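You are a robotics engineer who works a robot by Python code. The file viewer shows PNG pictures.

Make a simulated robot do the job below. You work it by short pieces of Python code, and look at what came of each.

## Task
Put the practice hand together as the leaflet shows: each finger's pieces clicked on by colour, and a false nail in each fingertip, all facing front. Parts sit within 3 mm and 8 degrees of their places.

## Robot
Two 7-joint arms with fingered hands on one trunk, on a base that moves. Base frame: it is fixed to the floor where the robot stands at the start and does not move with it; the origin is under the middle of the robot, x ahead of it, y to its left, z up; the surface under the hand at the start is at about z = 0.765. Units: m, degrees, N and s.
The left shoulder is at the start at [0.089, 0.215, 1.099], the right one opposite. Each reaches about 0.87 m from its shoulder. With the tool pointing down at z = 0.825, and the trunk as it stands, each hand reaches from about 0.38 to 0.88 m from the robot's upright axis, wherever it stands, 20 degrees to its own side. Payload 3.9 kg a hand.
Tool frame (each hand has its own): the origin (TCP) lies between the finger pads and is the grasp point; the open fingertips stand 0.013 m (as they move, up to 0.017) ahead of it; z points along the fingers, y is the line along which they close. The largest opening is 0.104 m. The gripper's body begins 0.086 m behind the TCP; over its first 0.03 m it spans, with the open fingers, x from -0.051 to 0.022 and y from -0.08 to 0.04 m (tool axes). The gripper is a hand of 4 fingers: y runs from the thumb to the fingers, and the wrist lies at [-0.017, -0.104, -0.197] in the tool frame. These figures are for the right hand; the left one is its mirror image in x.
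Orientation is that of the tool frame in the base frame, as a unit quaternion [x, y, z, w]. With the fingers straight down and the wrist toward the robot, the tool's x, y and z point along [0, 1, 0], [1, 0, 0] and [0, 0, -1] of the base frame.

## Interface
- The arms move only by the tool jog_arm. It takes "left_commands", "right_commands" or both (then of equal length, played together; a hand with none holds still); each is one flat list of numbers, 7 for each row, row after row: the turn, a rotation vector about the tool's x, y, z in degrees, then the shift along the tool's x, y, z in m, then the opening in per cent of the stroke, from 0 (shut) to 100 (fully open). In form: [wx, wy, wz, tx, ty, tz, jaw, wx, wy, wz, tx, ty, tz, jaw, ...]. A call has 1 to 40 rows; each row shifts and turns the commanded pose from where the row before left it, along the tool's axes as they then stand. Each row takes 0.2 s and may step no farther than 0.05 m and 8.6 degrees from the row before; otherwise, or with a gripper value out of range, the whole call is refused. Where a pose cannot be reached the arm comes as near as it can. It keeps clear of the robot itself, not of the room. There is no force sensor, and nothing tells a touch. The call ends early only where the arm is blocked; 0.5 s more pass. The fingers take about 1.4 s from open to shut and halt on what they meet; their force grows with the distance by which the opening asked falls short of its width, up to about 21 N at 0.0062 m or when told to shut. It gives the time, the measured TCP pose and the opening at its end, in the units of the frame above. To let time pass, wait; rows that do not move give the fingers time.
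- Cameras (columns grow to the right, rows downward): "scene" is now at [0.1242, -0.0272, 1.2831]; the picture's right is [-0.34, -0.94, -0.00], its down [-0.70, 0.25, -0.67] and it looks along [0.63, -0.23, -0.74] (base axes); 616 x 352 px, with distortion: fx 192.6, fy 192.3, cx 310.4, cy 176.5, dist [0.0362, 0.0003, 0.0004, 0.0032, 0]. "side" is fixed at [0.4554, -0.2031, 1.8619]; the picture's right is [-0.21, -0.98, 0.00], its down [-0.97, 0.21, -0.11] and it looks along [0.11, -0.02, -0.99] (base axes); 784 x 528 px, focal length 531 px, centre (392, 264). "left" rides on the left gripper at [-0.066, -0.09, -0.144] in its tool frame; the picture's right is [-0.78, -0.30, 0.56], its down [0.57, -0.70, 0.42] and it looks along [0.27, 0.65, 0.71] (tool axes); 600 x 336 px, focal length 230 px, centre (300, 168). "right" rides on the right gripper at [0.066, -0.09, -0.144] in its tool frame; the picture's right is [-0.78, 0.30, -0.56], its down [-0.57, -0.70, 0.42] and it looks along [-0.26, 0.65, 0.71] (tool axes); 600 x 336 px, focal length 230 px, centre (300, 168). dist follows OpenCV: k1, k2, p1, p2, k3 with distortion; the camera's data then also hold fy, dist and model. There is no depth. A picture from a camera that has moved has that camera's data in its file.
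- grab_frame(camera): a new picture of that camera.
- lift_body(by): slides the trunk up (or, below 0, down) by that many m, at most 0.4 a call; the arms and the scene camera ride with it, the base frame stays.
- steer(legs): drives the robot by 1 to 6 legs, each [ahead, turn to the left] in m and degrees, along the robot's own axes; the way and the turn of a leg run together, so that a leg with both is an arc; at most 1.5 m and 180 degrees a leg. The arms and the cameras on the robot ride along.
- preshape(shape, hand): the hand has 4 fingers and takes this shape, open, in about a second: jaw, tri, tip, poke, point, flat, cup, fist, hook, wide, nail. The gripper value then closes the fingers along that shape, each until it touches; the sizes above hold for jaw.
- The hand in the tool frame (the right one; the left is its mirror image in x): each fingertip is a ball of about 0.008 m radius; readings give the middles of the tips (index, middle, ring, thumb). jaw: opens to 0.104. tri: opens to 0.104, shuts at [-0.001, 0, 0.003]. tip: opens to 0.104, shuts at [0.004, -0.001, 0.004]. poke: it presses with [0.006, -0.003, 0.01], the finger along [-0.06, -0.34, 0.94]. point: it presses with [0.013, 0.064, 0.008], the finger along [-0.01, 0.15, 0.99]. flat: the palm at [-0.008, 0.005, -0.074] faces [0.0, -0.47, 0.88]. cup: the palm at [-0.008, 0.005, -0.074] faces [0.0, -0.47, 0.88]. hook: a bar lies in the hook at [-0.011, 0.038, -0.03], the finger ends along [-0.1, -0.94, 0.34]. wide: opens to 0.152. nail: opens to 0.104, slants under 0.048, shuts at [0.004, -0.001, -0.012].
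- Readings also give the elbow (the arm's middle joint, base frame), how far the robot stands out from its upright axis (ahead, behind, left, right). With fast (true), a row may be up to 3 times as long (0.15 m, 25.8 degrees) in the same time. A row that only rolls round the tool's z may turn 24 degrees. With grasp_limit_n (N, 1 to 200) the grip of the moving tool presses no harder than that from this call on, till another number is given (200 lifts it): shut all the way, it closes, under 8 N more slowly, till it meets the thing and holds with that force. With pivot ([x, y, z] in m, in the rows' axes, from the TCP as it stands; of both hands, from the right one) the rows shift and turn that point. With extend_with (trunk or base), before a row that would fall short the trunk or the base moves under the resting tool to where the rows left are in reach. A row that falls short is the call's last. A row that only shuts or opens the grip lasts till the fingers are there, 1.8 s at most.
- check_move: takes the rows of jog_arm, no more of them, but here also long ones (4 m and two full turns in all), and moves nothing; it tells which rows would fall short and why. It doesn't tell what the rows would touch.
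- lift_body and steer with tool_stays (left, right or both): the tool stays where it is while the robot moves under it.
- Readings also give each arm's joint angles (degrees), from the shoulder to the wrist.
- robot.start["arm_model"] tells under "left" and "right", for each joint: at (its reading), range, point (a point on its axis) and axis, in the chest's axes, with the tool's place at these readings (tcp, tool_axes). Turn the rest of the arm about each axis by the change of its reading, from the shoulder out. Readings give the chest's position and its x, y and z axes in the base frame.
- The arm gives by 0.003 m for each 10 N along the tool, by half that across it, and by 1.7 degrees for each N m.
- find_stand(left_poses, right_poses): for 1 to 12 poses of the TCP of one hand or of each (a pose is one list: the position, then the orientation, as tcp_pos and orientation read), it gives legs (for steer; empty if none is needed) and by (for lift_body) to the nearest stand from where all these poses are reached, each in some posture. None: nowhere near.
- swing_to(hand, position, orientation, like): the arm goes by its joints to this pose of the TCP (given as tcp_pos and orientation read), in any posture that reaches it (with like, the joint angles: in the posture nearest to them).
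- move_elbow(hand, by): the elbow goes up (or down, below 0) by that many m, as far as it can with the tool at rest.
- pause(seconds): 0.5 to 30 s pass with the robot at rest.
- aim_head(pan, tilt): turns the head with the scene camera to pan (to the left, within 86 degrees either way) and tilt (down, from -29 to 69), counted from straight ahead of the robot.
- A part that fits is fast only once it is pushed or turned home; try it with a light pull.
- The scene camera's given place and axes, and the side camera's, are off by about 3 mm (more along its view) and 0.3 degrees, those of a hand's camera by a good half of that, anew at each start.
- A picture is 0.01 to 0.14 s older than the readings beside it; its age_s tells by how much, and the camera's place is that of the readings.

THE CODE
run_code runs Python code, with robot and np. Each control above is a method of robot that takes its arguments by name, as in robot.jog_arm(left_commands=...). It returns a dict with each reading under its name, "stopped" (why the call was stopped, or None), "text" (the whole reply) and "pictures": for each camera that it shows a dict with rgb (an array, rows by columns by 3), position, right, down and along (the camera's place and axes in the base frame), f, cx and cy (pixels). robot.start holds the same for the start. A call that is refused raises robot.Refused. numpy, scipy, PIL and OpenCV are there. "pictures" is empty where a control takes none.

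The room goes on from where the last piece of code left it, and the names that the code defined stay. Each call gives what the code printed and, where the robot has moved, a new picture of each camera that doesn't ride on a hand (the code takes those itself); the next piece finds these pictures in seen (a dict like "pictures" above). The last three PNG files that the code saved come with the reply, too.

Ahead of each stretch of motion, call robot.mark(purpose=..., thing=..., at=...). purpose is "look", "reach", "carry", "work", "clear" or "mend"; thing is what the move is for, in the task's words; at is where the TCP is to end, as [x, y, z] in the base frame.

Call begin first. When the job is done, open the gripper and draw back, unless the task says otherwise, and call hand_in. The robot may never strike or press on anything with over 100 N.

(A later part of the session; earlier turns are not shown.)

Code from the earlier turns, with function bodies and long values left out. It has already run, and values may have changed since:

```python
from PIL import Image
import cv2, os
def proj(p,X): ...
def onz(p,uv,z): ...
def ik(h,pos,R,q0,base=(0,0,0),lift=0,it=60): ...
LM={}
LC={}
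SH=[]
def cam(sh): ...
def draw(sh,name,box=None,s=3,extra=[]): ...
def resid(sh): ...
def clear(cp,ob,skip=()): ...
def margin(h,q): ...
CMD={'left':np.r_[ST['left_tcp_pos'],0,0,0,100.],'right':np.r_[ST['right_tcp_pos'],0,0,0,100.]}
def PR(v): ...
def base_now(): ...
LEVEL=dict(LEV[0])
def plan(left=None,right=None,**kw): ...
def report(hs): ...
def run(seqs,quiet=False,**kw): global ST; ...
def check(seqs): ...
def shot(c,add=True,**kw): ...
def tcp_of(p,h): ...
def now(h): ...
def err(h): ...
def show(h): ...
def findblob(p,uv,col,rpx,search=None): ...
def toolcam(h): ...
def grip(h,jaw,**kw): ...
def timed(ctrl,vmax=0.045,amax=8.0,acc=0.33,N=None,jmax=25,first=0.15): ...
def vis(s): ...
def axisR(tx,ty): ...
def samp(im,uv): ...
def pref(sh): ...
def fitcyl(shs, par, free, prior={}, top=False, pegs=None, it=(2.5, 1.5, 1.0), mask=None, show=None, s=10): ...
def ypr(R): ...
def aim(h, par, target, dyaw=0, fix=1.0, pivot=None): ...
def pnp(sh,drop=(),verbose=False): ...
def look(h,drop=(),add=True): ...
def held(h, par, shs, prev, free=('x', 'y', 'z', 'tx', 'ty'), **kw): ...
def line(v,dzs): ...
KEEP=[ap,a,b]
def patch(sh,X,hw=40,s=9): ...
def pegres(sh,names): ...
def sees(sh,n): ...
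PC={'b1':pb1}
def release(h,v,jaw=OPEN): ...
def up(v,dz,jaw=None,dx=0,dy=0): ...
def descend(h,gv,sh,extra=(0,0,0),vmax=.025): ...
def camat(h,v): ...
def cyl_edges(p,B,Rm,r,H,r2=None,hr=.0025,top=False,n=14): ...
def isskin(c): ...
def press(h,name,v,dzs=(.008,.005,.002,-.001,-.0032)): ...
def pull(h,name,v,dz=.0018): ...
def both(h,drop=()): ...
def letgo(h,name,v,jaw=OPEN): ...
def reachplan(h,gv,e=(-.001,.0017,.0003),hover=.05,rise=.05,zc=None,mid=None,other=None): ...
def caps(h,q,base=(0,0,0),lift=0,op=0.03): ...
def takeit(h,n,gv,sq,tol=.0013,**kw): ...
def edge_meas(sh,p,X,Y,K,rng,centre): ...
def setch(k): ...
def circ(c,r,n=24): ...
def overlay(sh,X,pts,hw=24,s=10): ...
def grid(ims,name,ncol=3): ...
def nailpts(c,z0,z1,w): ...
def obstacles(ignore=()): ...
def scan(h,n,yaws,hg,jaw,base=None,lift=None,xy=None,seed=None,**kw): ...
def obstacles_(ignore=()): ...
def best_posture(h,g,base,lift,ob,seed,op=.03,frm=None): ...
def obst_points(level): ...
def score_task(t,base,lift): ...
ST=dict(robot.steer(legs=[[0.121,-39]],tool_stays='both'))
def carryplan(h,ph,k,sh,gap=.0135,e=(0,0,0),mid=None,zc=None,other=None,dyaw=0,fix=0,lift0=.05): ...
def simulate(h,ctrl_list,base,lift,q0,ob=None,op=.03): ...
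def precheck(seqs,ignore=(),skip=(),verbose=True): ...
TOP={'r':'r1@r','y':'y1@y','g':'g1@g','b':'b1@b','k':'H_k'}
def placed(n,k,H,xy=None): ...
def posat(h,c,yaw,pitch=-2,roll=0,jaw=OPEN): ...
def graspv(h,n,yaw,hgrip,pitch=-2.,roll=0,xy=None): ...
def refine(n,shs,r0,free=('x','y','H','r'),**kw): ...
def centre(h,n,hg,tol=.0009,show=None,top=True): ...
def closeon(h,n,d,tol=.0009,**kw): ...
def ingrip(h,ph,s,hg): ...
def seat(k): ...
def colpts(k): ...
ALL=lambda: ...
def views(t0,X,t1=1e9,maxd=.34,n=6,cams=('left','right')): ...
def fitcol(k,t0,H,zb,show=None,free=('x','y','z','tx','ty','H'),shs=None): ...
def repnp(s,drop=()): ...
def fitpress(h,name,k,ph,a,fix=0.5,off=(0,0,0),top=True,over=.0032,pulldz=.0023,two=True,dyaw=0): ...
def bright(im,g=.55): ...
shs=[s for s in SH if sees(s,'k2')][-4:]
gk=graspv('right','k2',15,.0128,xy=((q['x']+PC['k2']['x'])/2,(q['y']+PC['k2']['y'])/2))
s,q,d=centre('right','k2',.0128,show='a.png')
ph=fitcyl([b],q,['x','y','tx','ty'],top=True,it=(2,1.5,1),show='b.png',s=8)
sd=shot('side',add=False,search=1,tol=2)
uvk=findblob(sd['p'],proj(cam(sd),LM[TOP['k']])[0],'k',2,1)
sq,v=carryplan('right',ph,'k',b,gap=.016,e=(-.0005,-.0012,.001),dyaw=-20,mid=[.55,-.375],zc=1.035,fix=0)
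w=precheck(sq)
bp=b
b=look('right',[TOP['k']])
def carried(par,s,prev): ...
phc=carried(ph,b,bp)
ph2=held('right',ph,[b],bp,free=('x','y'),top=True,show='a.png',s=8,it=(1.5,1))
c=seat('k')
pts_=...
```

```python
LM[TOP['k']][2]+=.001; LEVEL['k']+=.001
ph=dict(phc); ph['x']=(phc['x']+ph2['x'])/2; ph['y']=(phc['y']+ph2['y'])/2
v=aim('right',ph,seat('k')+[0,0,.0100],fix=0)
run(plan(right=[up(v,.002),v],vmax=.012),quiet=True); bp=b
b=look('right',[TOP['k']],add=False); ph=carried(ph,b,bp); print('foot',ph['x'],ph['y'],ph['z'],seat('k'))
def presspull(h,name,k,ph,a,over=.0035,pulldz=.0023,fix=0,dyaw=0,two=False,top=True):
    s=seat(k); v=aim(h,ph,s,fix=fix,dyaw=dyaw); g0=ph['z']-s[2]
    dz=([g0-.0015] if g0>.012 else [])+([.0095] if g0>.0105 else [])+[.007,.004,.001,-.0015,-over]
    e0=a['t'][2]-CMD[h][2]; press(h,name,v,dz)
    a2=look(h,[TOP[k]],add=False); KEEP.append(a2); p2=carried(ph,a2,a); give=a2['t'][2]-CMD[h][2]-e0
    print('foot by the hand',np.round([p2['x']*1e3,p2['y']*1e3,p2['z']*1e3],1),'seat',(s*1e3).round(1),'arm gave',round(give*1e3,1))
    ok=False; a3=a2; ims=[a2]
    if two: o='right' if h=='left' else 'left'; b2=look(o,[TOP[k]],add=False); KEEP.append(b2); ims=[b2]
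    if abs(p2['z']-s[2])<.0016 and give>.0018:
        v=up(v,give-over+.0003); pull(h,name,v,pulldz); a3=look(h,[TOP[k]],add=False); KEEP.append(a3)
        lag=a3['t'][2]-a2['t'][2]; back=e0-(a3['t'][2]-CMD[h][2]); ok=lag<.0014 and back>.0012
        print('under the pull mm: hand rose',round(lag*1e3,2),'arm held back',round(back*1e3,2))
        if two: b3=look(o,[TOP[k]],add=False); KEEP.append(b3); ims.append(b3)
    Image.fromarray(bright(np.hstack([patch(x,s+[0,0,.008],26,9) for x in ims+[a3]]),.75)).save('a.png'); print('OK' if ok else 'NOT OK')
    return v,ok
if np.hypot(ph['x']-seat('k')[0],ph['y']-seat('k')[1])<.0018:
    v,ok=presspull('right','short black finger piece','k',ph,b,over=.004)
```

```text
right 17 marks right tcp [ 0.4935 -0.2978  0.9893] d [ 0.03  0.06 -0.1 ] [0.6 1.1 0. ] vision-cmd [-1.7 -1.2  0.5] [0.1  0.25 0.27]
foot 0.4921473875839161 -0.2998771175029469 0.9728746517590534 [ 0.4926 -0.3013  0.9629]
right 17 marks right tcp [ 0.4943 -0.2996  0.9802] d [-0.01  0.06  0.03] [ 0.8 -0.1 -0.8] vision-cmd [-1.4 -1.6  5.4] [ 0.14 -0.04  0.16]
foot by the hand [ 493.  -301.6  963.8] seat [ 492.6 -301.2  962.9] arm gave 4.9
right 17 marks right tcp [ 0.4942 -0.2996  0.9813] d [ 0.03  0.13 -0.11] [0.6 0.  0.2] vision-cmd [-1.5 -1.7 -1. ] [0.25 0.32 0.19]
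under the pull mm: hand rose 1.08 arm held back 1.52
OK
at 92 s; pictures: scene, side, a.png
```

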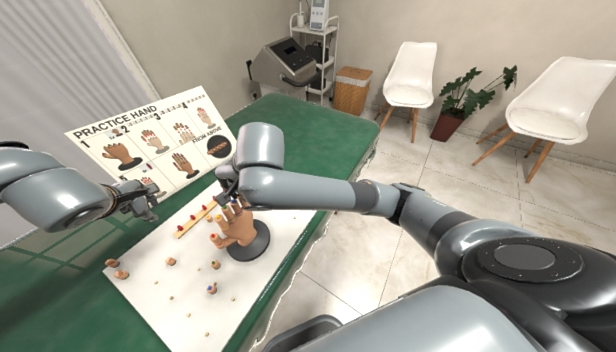

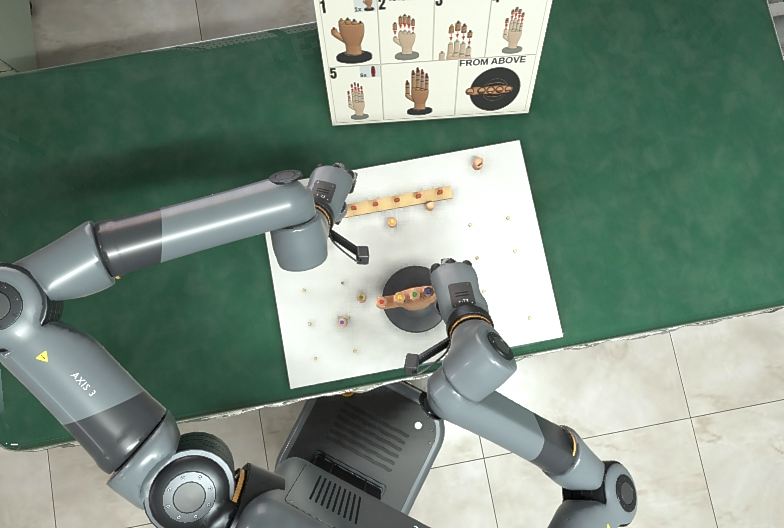

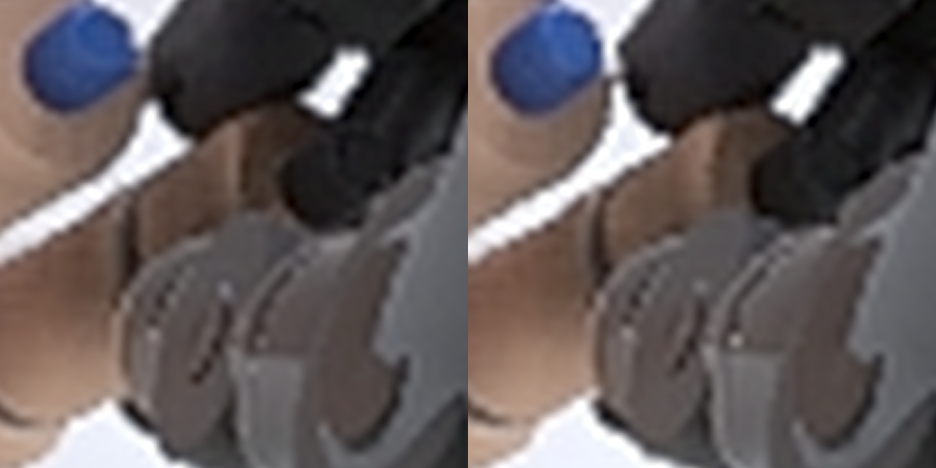

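```python
letgo('right','short black finger piece',v,31); placed('k2','k',.0182+.0012)
bo=look('right',add=False); KEEP.append(bo)
scan('right','b2',[-10,5,20,35],.015,30)
gb=graspv('right','b2',18,.015); gb[6]=31
c=CMD['right']; hv=up(gb,.04); hv[:3]-=[-.001,0,.0007]
sq=plan(right=[up(c,.04),up(c,.055,dx=-.01),[.44,-.2,1.02,10,-2,0,31],[.465,-.12,.95,18,-2,0,31],up(hv,.05),hv])
w=precheck(sq); check(sq); print(sq['right'][:,:4])
Image.fromarray(bright(patch(bo,seat('k')-[0,0,.02],36,12),.75)).save('a.png')
```

```text
right 15 marks right tcp [ 0.4938 -0.2985  0.9811] d [ 0.06 -0.08  0.04] [0.1 1.  0.2] vision-cmd [-1.9 -0.6  1.1] [0.16 0.22 0.23]
-10 ik 0.0 margin 30 [ 32.  11. -85. 111.  -5. -85.  70.] arm 77.8 j7 hand 13.2 m2
5 ik 0.0 margin 30 [ 32.  15. -83. 114.   2. -75.  55.] arm 63.3 j7 hand 15.9 r1
20 ik 0.0 margin 28 [ 33.  19. -80. 116.  12. -67.  40.] arm 47.1 j7 hand 17.9 r1
35 ik 0.0 margin 28 [ 36.  21. -77. 116.  25. -62.  22.] arm 29.4 j7 hand 19.7 palm2
rows 36 clear {'right': (np.float64(0.0046), 'th2', 0)} arms (np.float64(0.048), 'cam', 15) ikerr {'right': np.float64(0.0002)} {'right': [39.0, 19.0, -79.0, 120.0, 15.0, -73.0, 45.0]}
['every row is in reach']
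[[ 0.4957 -0.2979  0.9863 -5.    ]
 [ 0.4949 -0.2979  1.0064 -5.    ]
 [ 0.4835 -0.2895  1.0311 -3.7021]
 [ 0.4644 -0.2523  1.028   1.993 ]
 [ 0.4508 -0.214   1.0182  7.5626]
 [ 0.4488 -0.1773  0.9986 12.1551]
 [ 0.457  -0.1461  0.9719 15.3745]
 [ 0.4667 -0.1218  0.9393 17.6   ]
 [ 0.4747 -0.1128  0.8994 18.    ]
 [ 0.4773 -0.1109  0.8655 18.    ]
 [ 0.4777 -0.1105  0.8454 18.    ]
 [ 0.4778 -0.1105  0.8391 18.    ]]
at 93 s; pictures: scene, side, a.png
```

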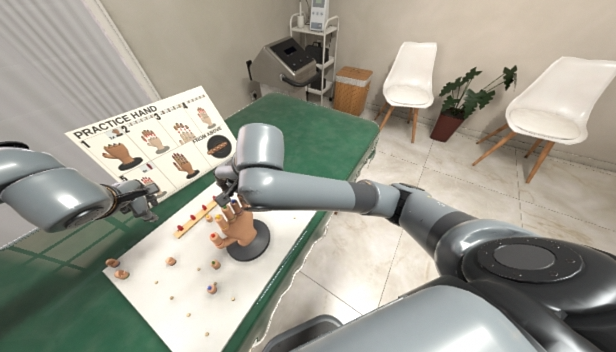

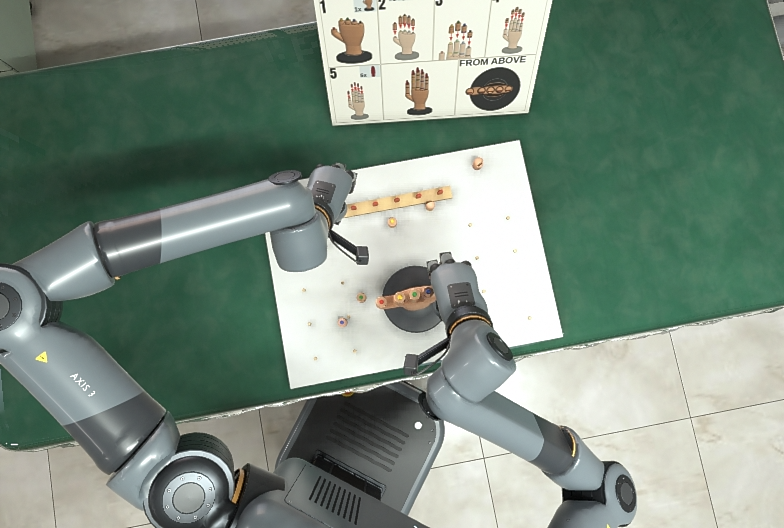

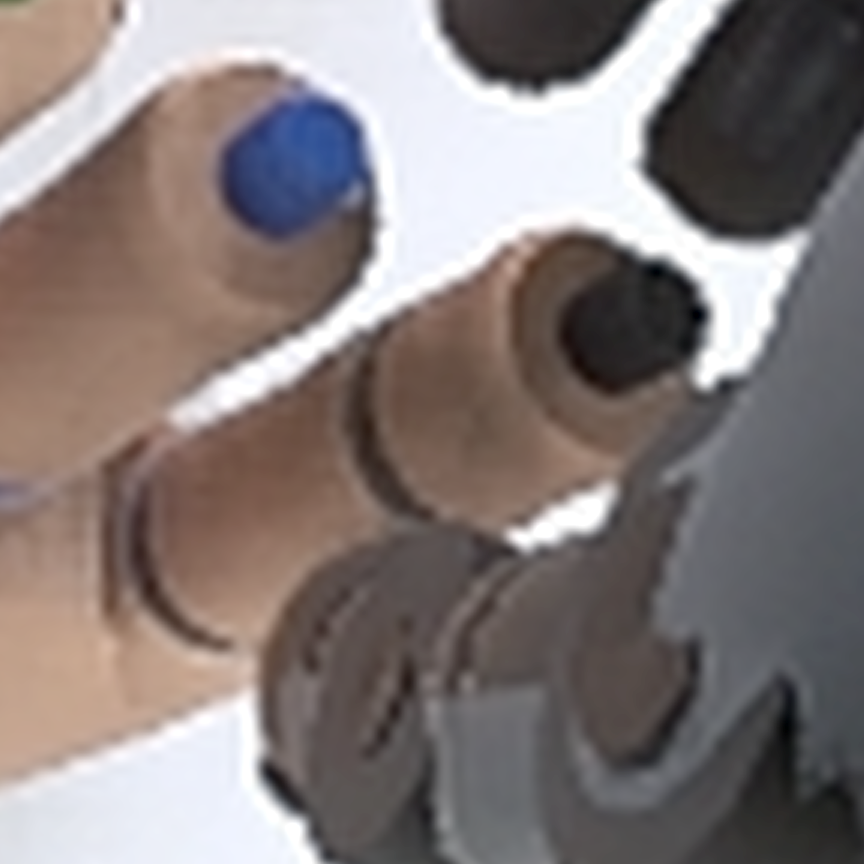

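```python
def prof(h,seq,ignore=()):
    base,lift=base_now(); ob=obstacles(ignore); q=np.array(ST[h+'_joint angles'],float); f=np.vstack([CMD[h],seq]); o=[]; mm=99
    for i in range(len(seq)):
        cs_=[]
        for t in (.34,.67,1):
            v_=f[i]+(f[i+1]-f[i])*t; q,e=ik(h,*PR(v_),q,base,lift,30); cs_.append(clear(caps(h,q,base,lift,v_[6]*.00104),ob)); mm=min(mm,margin(h,q))
        c_=min(cs_,key=lambda x:x[0]); o.append((round(c_[0]*1e3),c_[1]))
    print(' '.join(f'{a_}{b_}' for a_,b_ in [(x,':'+y) for x,y in o]),'| joint margin',round(mm)); return [x for x,_ in o]
cl=prof('right',sq['right'])
assert min(cl[3:])>=12
robot.mark(purpose='reach',thing='short blue finger piece',at=[float(x) for x in gb[:3]])
run(sq,quiet=True); b=look('right'); print(pegres(b,['b2']))
setch('b'); shs=[s for s in SH if sees(s,'b2')]; shs=sorted(shs,key=lambda s:np.linalg.norm(s['p']['position']-LM['b2']))[:5]
PC['b2']=refine('b2',shs,.009,('x','y','H')); draw(b,'b.png',None,2);
```

```text
5:th2 9:th2 20:m3 22:i3 20:m3 27:m3 42:m3 45:r1 37:r2 33:palm2 26:th2 22:th2 | joint margin 3
right 4 marks right tcp [ 0.4753 -0.1115  0.8405] d [ 0.02 -0.01 -0.05] [ 0.5  0.4 -0.8] vision-cmd [-2.5 -1.   1.4] [0.06 0.02 0.09]
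{'b2': [-0.09, -0.04]}
fit {'x': 477.92, 'y': -112.06, 'z': 781.33, 'tx': 0.0, 'ty': 0.0, 'r': 9.0, 'r2': 9.0, 'H': 25.25, 'hr': 3.8, 'hp': 3.9} sd {'x': 0.03, 'y': 0.04, 'H': 0.12} n [61, 71, 69, 65, 68]
at 96 s; pictures: scene, side, b.png
```

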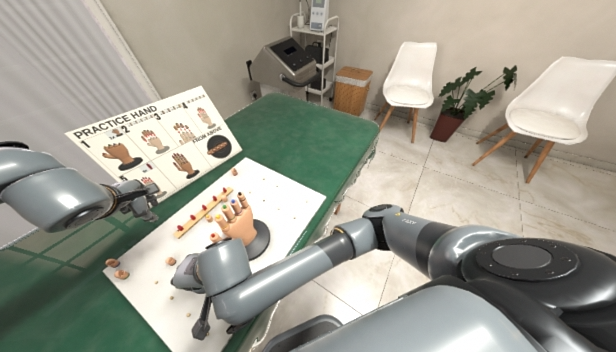

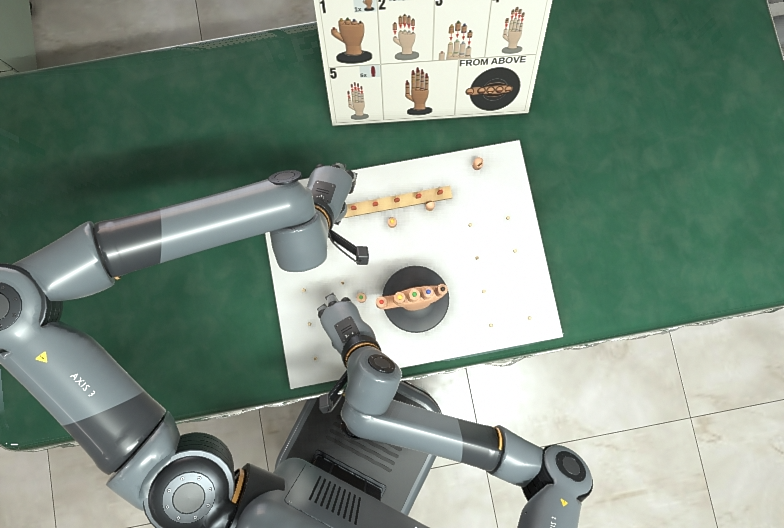

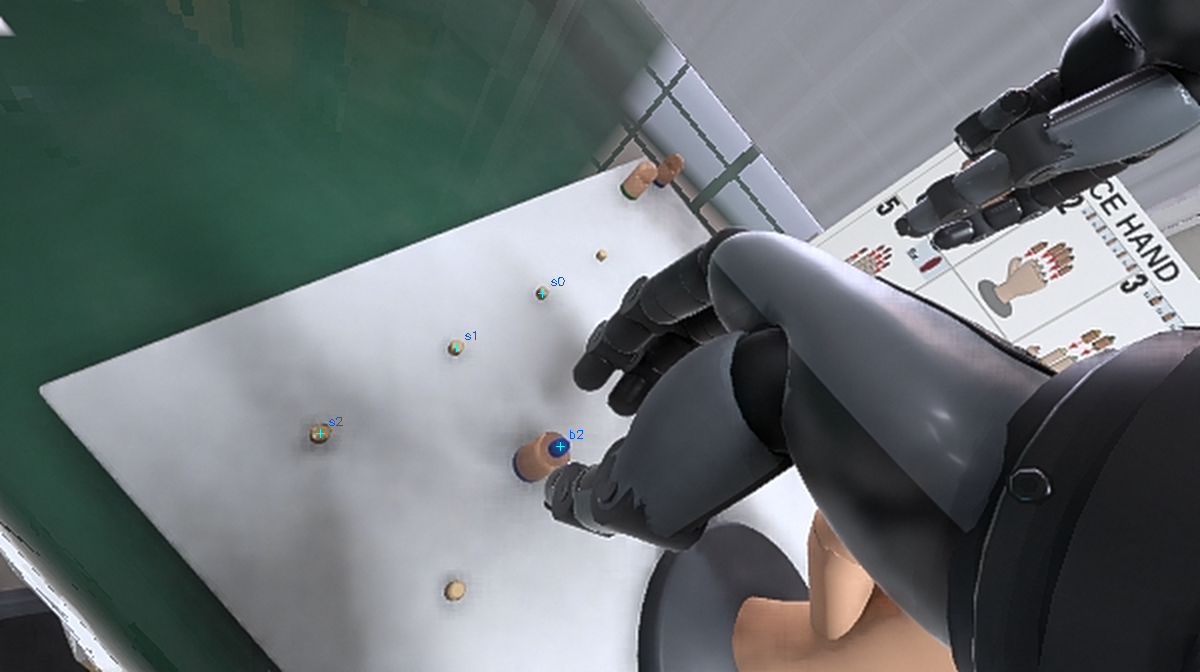

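```python
sd=shot('side',add=False,search=1,tol=2); zs=LM['s0'][2]
ex=LM['s0']-LM['s1']
for n,X in dict(s10=LM['s0']+ex,s11=LM['s3']+ex,s12=LM['s3']-ex,s13=LM['s6']-ex,s14=LM['s8']-ex).items():
    bl=findblob(sd['p'],proj(cam(sd),X)[0],'s',1.6,1); Y=onz(cam(sd),bl[0],zs) if bl else None; print(n,X,Y)
    if n!='s14' : LM[n]=X if (Y is None or np.linalg.norm(Y-X)>.001) else (X+Y)/2; LC[n]='s'
repnp(b)
q=fitcyl([b],PC['b2'],['x','y'],top=True,it=(2,1.5,1))
gb=graspv('right','b2',18,.015,xy=(q['x'],q['y'])); gb[6]=31
sq=descend('right',gb,b); prof('right',sq['right'],['b2']); run(sq,quiet=True)
s,q,d=centre('right','b2',.015)
assert np.linalg.norm(d[:2])<.003 and abs(d[2])<.002
b=closeon('right','b2',d)
ph=fitcyl([b],q,['x','y','tx','ty'],top=True,it=(2,1.5,1),show='b.png',s=8); ph['tcp']=b['t']; ingrip('right',ph,b,.015)
```

```text
s10 [ 0.6283 -0.0488  0.7837] None
s11 [ 0.5565 -0.1268  0.7837] [ 0.5565 -0.1269  0.7837]
s12 [ 0.4168 -0.1236  0.7838] None
s13 [ 0.4103 -0.4033  0.7838] [ 0.4101 -0.4031  0.7837]
s14 [ 0.4782 -0.4848  0.7838] None
right tcp [ 0.4752 -0.1115  0.8404] d [ 0.01  0.   -0.01] [ 0.4  0.4 -0.8] vision-cmd [-2.5 -0.9  1.3] [0.08 0.01 0.06]
fit {'x': 477.94, 'y': -112.36, 'z': 781.33, 'tx': 0.0, 'ty': 0.0, 'r': 9.0, 'r2': 9.0, 'H': 25.25, 'hr': 3.8, 'hp': 3.9} sd {'x': 0.08, 'y': 0.06} n [61]
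26:palm2 26:palm2 25:r1 18:r1 16:r1 | joint margin 24
right 6 marks right tcp [ 0.4762 -0.1105  0.8   ] d [ 0.04 -0.05 -0.06] [0.3 1.  0.1] vision-cmd [-3.2 -0.8  1.5] [ 0.04 -0.02 -0.01]
fit {'x': 477.97, 'y': -112.33, 'z': 781.33, 'tx': 0.0, 'ty': 0.0, 'r': 9.0, 'r2': 9.0, 'H': 25.25, 'hr': 3.8, 'hp': 3.9} sd {'x': 0.09, 'y': 0.06} n [61]
piece - grip centre mm [ 0.7 -0.1 -0.2]
t 98.9 chest [0.1121, -0.0396, 1.1733]
right cmd [0.4794, -0.1096, 0.7985, 18.0, -2.0, 0.0, 0.0] meas-cmd mm [-2.1 -0.5  1.9] deg [ 0.1  -0.03 -0.02] w 0.0081 q [36.6, 19.3, -82.5, 115.8, 10.8, -67.1, 45.3]
   tips [[0.0083, 0.0108, 0.003], [-0.0101, 0.0121, 0.0048], [-0.0306, -0.0069, -0.0553], [0.0, -0.0143, 0.0029]]
right 5 marks right tcp [ 0.4763 -0.1104  0.7999] d [ 0.03 -0.05 -0.09] [0.3 0.9 0. ] vision-cmd [-3.1 -0.7  1.4] [ 0.02 -0.02  0.02]
fit {'x': 476.82, 'y': -112.2, 'z': 781.33, 'tx': 1.0, 'ty': 2.2, 'r': 9.0, 'r2': 9.0, 'H': 25.25, 'hr': 3.8, 'hp': 3.9} sd {'x': 0.21, 'y': 0.12, 'tx': 0.43, 'ty': 0.66} n [36]
in tool [-2.3  0.3  3.6]
at 99 s; pictures: scene, side, b.png
```

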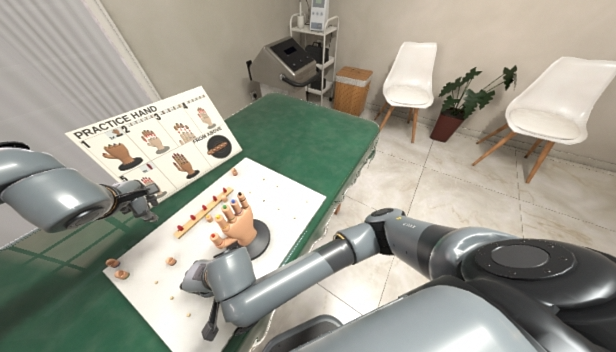

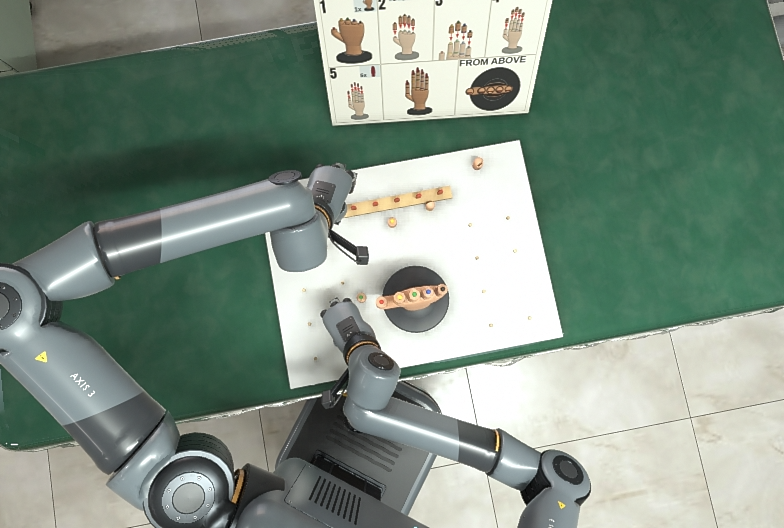

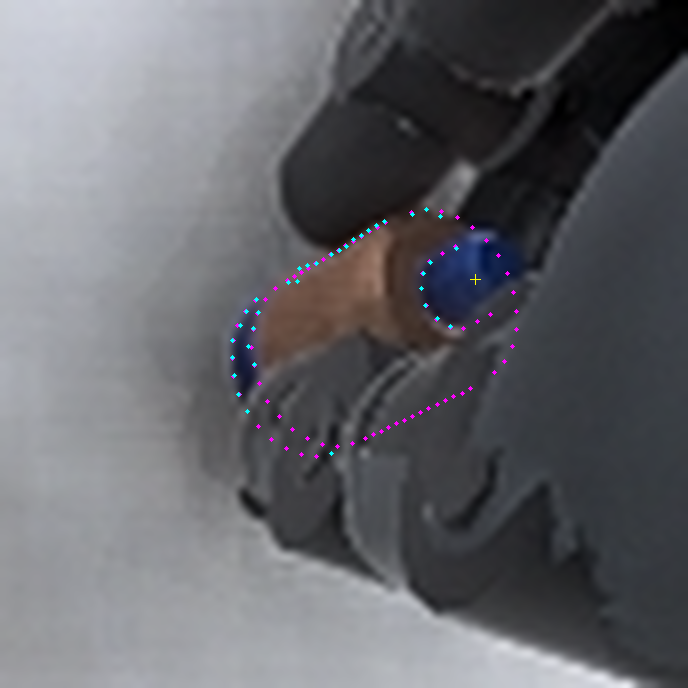

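```python
v=aim('right',ph,seat('b')+[0,0,.0145],dyaw=-15,fix=.6); v[:3]+=(b['t']-CMD['right'][:3])-np.array([-.0012,-.0018,.0008])
c=CMD['right']
ctrl=[up(c,.05),[.47,-.12,.95,18,-2,0,0],[.46,-.2,1.035,12,-2,0,0],up(v,.035),v]
sq=plan(right=ctrl); w=precheck(sq); check(sq); cl=prof('right',sq['right']); print(sq['right'][:,:4])
def footclear(h,seq,ph,s,rad=.0095):
    ob=obstacles(); Bt=s['R'].T@(np.array([ph['x'],ph['y'],ph['z']])-s['t']); f=np.vstack([CMD[h],seq]); o=[]
    for i in range(len(seq)):
        m=9
        for t in (.25,.5,.75,1):
            p,R=PR(f[i]+(f[i+1]-f[i])*t); B=p+R@Bt; d=ob[:,:3]-B
            m=min(m,(np.hypot(np.clip(np.hypot(d[:,0],d[:,1])-rad,0,None),np.clip(-d[:,2],0,None))-ob[:,3]).min())
        o.append(round(m*1e3))
    print('foot clearance',o); return o
fc=footclear('right',sq['right'],ph,b)
```

```text
rows 36 clear {'right': (np.float64(0.0112), 'i3', 35)} arms (np.float64(0.032), 'cam', 23) ikerr {'right': np.float64(0.0002)} {'right': [45.0, 28.0, -47.0, 133.0, 36.0, -94.0, 40.0]}
['every row is in reach']
18:r1 25:r1 26:palm2 34:palm2 35:r2 44:m3 43:m3 36:m3 34:m3 29:i3 16:i3 11:i3 | joint margin 6
[[ 0.4794 -0.1097  0.8046 18.    ]
 [ 0.4791 -0.11    0.8241 18.    ]
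 [ 0.4778 -0.1114  0.8569 18.    ]
 [ 0.4749 -0.1146  0.8972 18.    ]
 [ 0.4711 -0.1237  0.9364 17.5713]
 [ 0.4674 -0.143   0.9718 16.2562]
 [ 0.4641 -0.1696  1.0022 14.2557]
 [ 0.4659 -0.2013  1.0272 11.4092]
 [ 0.4773 -0.2373  1.0409  7.4116]
 [ 0.4905 -0.2657  1.035   3.9195]
 [ 0.4939 -0.273   1.0177  3.029 ]
 [ 0.494  -0.2733  1.0117  2.991 ]]
foot clearance [43, 43, 43, 57, 56, 46, 44, 36, 29, 21, 10, 5]
at 99 s; pictures: scene, side
```

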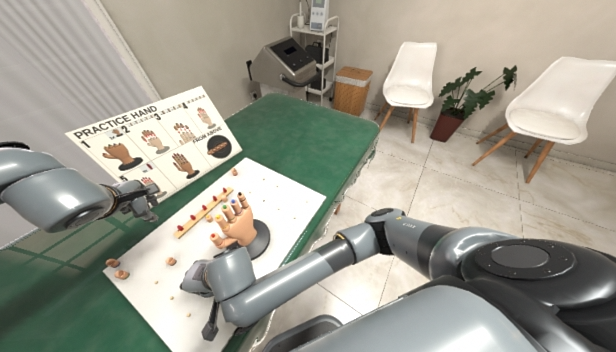

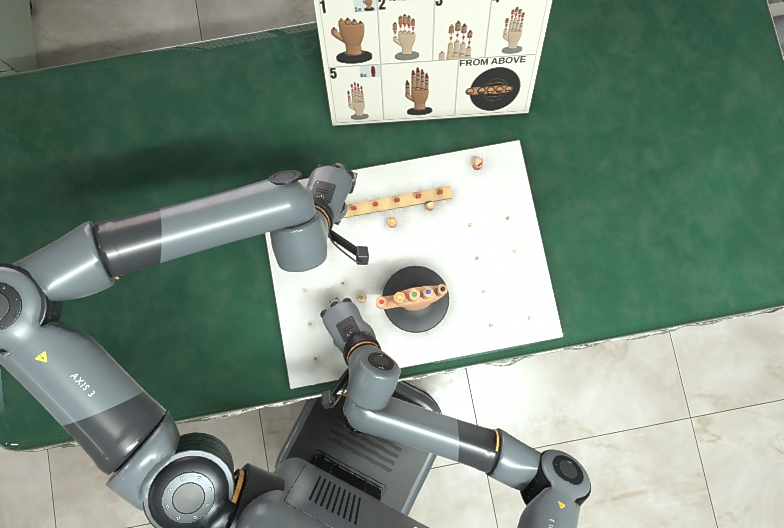

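```python
robot.mark(purpose='carry',thing='short blue finger piece',at=[float(v[0]),float(v[1]),float(v[2]-.0145)])
run(sq,quiet=True); bp=b
b=look('right',[TOP['b']]); phc=carried(ph,b,bp)
ph=held('right',ph,[b],bp,free=('x','y','tx','ty'),top=True,show='a.png',s=8,it=(1.5,1)); print(seat('b'),resid(b))
```

```text
right 18 marks right tcp [ 0.4924 -0.2752  1.0132] d [ 0.02 -0.06 -0.04] [-0.1  0.8 -0.5] vision-cmd [-1.6 -1.9  1.5] [ 0.01  0.19 -0.01]
pred [ 492.7 -277.3  994.6] [0.6 1. ]
fit {'x': 493.59, 'y': -277.37, 'z': 994.62, 'tx': 0.7, 'ty': 0.7, 'r': 9.0, 'r2': 9.0, 'H': 25.25, 'hr': 3.8, 'hp': 3.9} sd {'x': 0.29, 'y': 0.14, 'tx': 0.59, 'ty': 0.9} n [29]
[ 0.4932 -0.2773  0.9794] {'y2': [0.2, -0.1], 'g2': [0.0, 0.1], 'n0': [0.0, 0.0], 'n1': [0.1, -0.1], 'n2': [-0.0, -0.0], 'n3': [0.1, -0.0], 's0': [0.1, 0.0], 's1': [0.2, 0.1], 's3': [-0.1, -0.0], 's5': [0.0, -0.0], 's6': [-0.0, -0.1], 's8': [-0.1, 0.1], 'g1@g': [-0.1, 0.1], 'y1@y': [0.3, 0.2], 'r1@r': [0.0, -0.3], 's10': [-0.1, 0.0], 's11': [-0.2, -0.1], 's12': [-0.1, 0.1]}
at 102 s; pictures: scene, side, a.png
```

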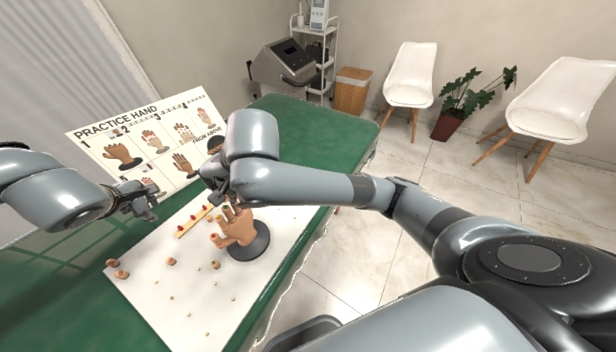

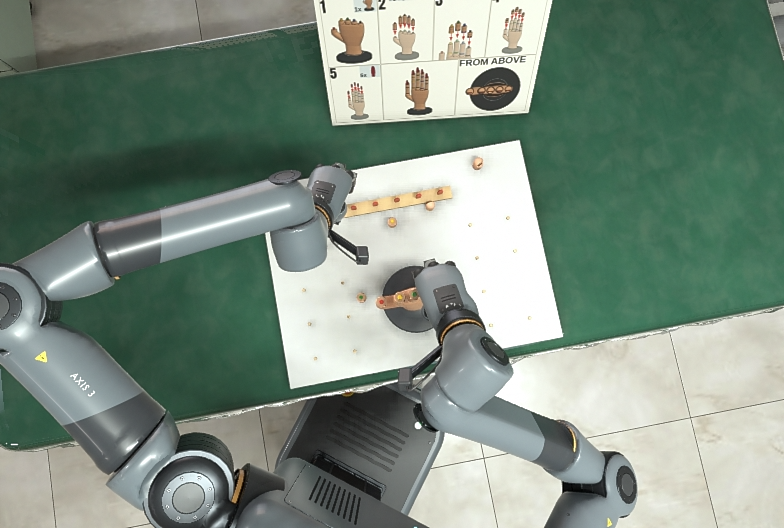

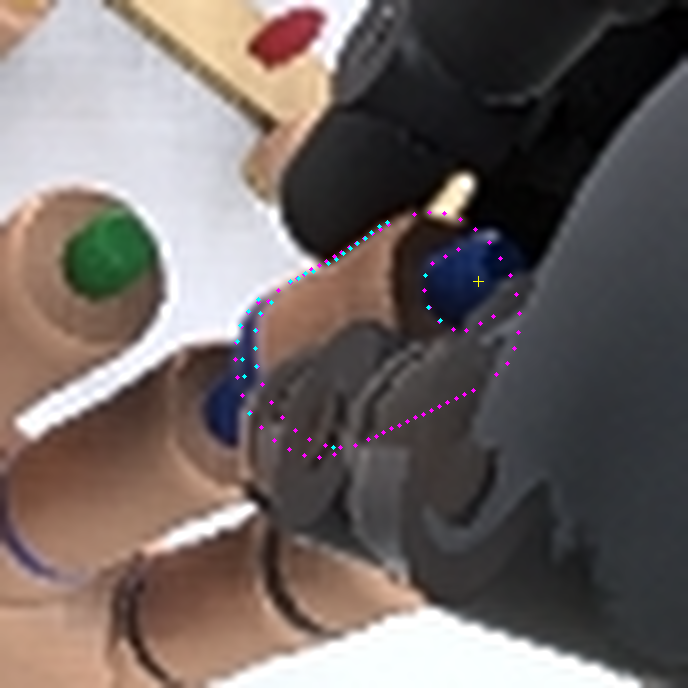

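```python
ph['x']=(ph['x']+phc['x'])/2
v,ok=presspull('right','short blue finger piece','b',ph,b,over=.0035)
```

```text
right 18 marks right tcp [ 0.4924 -0.275   0.9984] d [ 0.07  0.   -0.14] [-0.6  0.4 -0.7] vision-cmd [-1.6 -1.8  5.4] [-0.12 -0.1  -0.02]
foot by the hand [ 493.3 -277.2  979.9] seat [ 493.2 -277.3  979.4] arm gave 3.9
right 18 marks right tcp [ 0.4926 -0.275   0.9986] d [ 0.08  0.02 -0.02] [-0.5  0.2  0.4] vision-cmd [-1.5 -1.9 -0.9] [-0.05  0.3  -0.04]
under the pull mm: hand rose 0.21 arm held back 2.39
OK
at 104 s; pictures: scene, side, a.png
```

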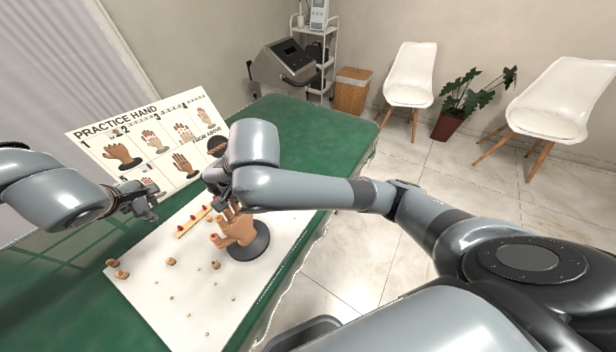

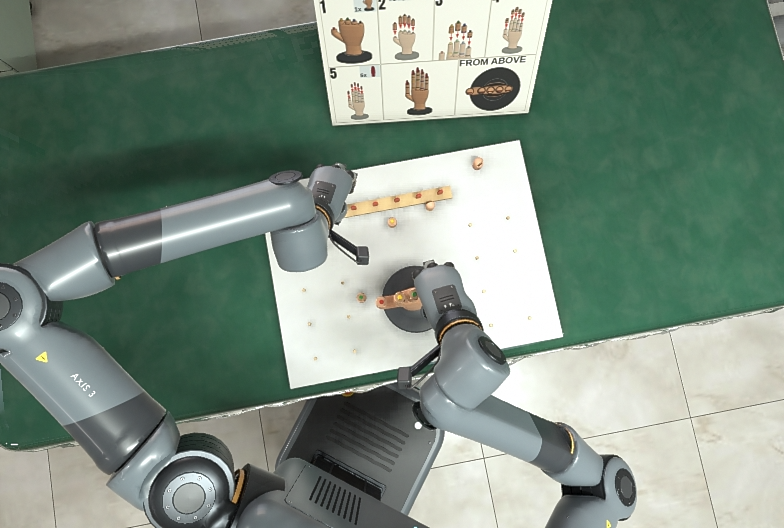

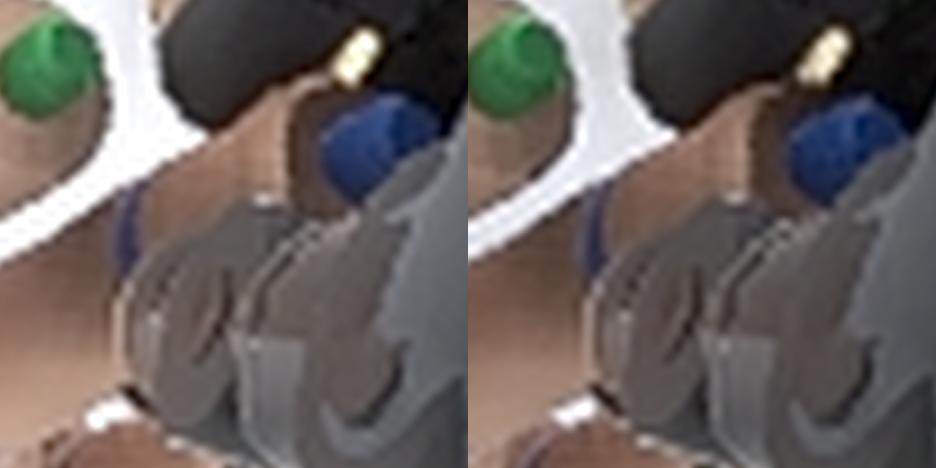

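```python
letgo('right','short blue finger piece',v,31); placed('b2','b',.0254)
scan('left','y2',[-80,-70,-60,-50,-40,-30,-20,-10,0,10],.0145,27)
ov=np.array([.42,-.40,.965,32,-14,0,31.])
print(proj(camat('right',ov),np.array([seat('r'),LM['H_k'],seat('g')+[0,0,.08],seat('k')+[0,0,.06]])).round())
```

```text
-80 ik 0.0172 margin 3 [  92.   66. -126.   96.  -90.    4. -169.] arm 98.9 j7 hand 11.2 r1
-70 ik 0.0001 margin 17 [  78.   71. -106.   97. -105.   16. -155.] arm 101.8 j7 hand 7.7 r1
-60 ik 0.0001 margin 38 [  76.   71. -100.  101. -126.   26. -128.] arm 87.6 wrist hand 5.2 m2
-50 ik 0.0 margin 29 [  75.   70.  -97.  104. -135.   36. -112.] arm 70.3 wrist hand -1.0 m2
-40 ik 0.0 margin 25 [  75.   67.  -96.  105. -139.   46.  -99.] arm 52.9 wrist hand -6.6 m2
-30 ik 0.0 margin 24 [  75.   65.  -95.  106. -140.   54.  -90.] arm 34.1 wrist hand -5.6 m2
-20 ik 0.0 margin 25 [  75.   62.  -94.  104. -139.   63.  -81.] arm 17.2 wrist hand 0.7 m2
-10 ik 0.0 margin 27 [  75.   58.  -93.  102. -137.   70.  -74.] arm 4.4 wrist hand -1.8 i2
0 ik 0.0 margin 30 [  75.   55.  -93.   99. -134.   77.  -67.] arm -0.9 wrist hand -2.4 i2
10 ik 0.0 margin 32 [  75.   51.  -92.   95. -131.   83.  -61.] arm -4.7 wrist hand -2.3 m2
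[[226.  75.]
 [267. 137.]
 [316.   6.]
 [329.  63.]]
at 106 s; pictures: scene, side
```

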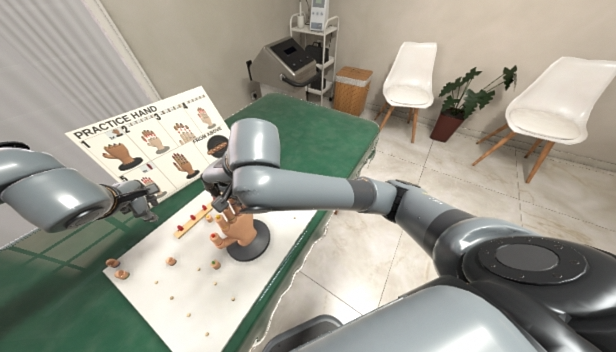

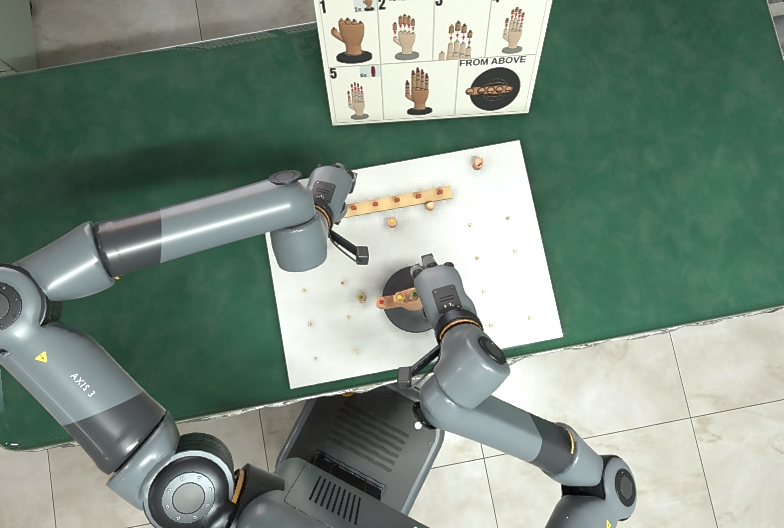

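```python
import inspect
sL=look('left',add=False); sR=look('right',[TOP['b']],add=False); sS=shot('side',add=False); sC=shot('scene',add=False)
Image.fromarray(np.vstack([cv2.resize(bright(x['p']['rgb'],.75),None,fx=2,fy=2,interpolation=cv2.INTER_LANCZOS4) for x in (sL,sR)])).save('a.png')
Image.fromarray(cv2.resize(sS['p']['rgb'],None,fx=2,fy=2,interpolation=cv2.INTER_LANCZOS4)).save('b.png')
Image.fromarray(cv2.resize(sC['p']['rgb'],None,fx=2,fy=2,interpolation=cv2.INTER_LANCZOS4)).save('c.png')
print({k:np.round(v,4) for k,v in LM.items()})
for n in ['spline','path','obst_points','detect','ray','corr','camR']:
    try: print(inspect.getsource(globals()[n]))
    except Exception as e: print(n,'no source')
```

```text
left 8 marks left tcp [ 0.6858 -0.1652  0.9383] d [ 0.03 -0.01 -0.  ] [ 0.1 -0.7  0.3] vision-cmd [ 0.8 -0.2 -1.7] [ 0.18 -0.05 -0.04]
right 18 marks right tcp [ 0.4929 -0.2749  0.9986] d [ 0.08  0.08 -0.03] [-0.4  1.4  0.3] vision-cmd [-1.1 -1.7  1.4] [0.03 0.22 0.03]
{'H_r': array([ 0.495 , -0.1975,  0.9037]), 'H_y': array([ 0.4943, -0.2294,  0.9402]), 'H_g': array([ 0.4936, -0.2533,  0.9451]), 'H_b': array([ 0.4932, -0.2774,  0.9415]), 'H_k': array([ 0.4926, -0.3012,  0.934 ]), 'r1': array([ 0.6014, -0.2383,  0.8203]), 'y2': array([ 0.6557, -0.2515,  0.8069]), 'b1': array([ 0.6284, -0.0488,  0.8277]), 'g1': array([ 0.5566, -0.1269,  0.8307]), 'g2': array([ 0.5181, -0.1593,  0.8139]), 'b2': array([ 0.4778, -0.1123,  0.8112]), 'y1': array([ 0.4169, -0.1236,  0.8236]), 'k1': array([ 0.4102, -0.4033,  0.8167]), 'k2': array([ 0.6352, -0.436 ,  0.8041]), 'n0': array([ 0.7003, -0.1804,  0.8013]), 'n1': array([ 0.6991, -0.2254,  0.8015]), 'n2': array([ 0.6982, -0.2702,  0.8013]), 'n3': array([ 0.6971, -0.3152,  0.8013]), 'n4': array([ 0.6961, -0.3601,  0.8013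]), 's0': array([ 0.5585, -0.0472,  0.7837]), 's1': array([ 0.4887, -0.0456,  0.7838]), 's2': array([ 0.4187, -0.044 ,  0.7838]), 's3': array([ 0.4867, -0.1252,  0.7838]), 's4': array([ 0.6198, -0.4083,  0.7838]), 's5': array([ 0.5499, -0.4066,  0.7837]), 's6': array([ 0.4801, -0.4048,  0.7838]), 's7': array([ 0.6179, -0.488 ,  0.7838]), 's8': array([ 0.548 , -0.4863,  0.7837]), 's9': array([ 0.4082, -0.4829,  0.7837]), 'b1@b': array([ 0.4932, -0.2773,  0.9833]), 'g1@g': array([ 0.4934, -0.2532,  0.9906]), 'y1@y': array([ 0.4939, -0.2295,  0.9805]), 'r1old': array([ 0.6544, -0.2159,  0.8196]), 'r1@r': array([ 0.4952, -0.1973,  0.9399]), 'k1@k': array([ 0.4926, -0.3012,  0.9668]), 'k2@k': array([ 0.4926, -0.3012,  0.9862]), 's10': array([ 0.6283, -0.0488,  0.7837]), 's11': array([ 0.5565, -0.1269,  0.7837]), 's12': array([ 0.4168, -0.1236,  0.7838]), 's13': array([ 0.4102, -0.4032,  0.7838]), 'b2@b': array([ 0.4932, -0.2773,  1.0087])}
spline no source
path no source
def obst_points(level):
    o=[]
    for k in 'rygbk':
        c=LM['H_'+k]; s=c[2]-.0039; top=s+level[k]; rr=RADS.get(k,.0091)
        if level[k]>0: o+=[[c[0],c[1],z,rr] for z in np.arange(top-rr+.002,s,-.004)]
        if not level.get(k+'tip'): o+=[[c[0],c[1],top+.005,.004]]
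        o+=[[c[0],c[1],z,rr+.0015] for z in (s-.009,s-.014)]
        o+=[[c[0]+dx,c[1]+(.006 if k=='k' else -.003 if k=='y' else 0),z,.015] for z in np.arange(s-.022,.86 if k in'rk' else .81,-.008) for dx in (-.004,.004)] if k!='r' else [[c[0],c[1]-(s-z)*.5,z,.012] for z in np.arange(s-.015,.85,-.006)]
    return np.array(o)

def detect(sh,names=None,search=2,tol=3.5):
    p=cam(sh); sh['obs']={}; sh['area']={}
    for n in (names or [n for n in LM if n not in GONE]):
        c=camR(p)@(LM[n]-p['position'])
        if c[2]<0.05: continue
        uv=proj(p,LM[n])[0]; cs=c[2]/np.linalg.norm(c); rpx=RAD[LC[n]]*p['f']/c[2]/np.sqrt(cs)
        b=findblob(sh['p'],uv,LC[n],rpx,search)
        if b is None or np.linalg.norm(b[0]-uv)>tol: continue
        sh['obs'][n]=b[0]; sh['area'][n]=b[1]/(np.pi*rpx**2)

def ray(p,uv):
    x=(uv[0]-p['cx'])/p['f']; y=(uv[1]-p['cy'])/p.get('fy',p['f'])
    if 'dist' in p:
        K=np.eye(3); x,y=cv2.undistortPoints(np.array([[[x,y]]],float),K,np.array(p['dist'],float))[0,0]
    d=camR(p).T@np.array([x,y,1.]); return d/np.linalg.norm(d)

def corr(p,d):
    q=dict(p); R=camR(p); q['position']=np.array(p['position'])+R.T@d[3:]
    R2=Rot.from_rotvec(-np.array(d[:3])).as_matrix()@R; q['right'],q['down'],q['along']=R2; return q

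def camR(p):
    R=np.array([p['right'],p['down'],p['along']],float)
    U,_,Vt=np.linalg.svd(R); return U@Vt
at 106 s; pictures: a.png, b.png, c.png
```

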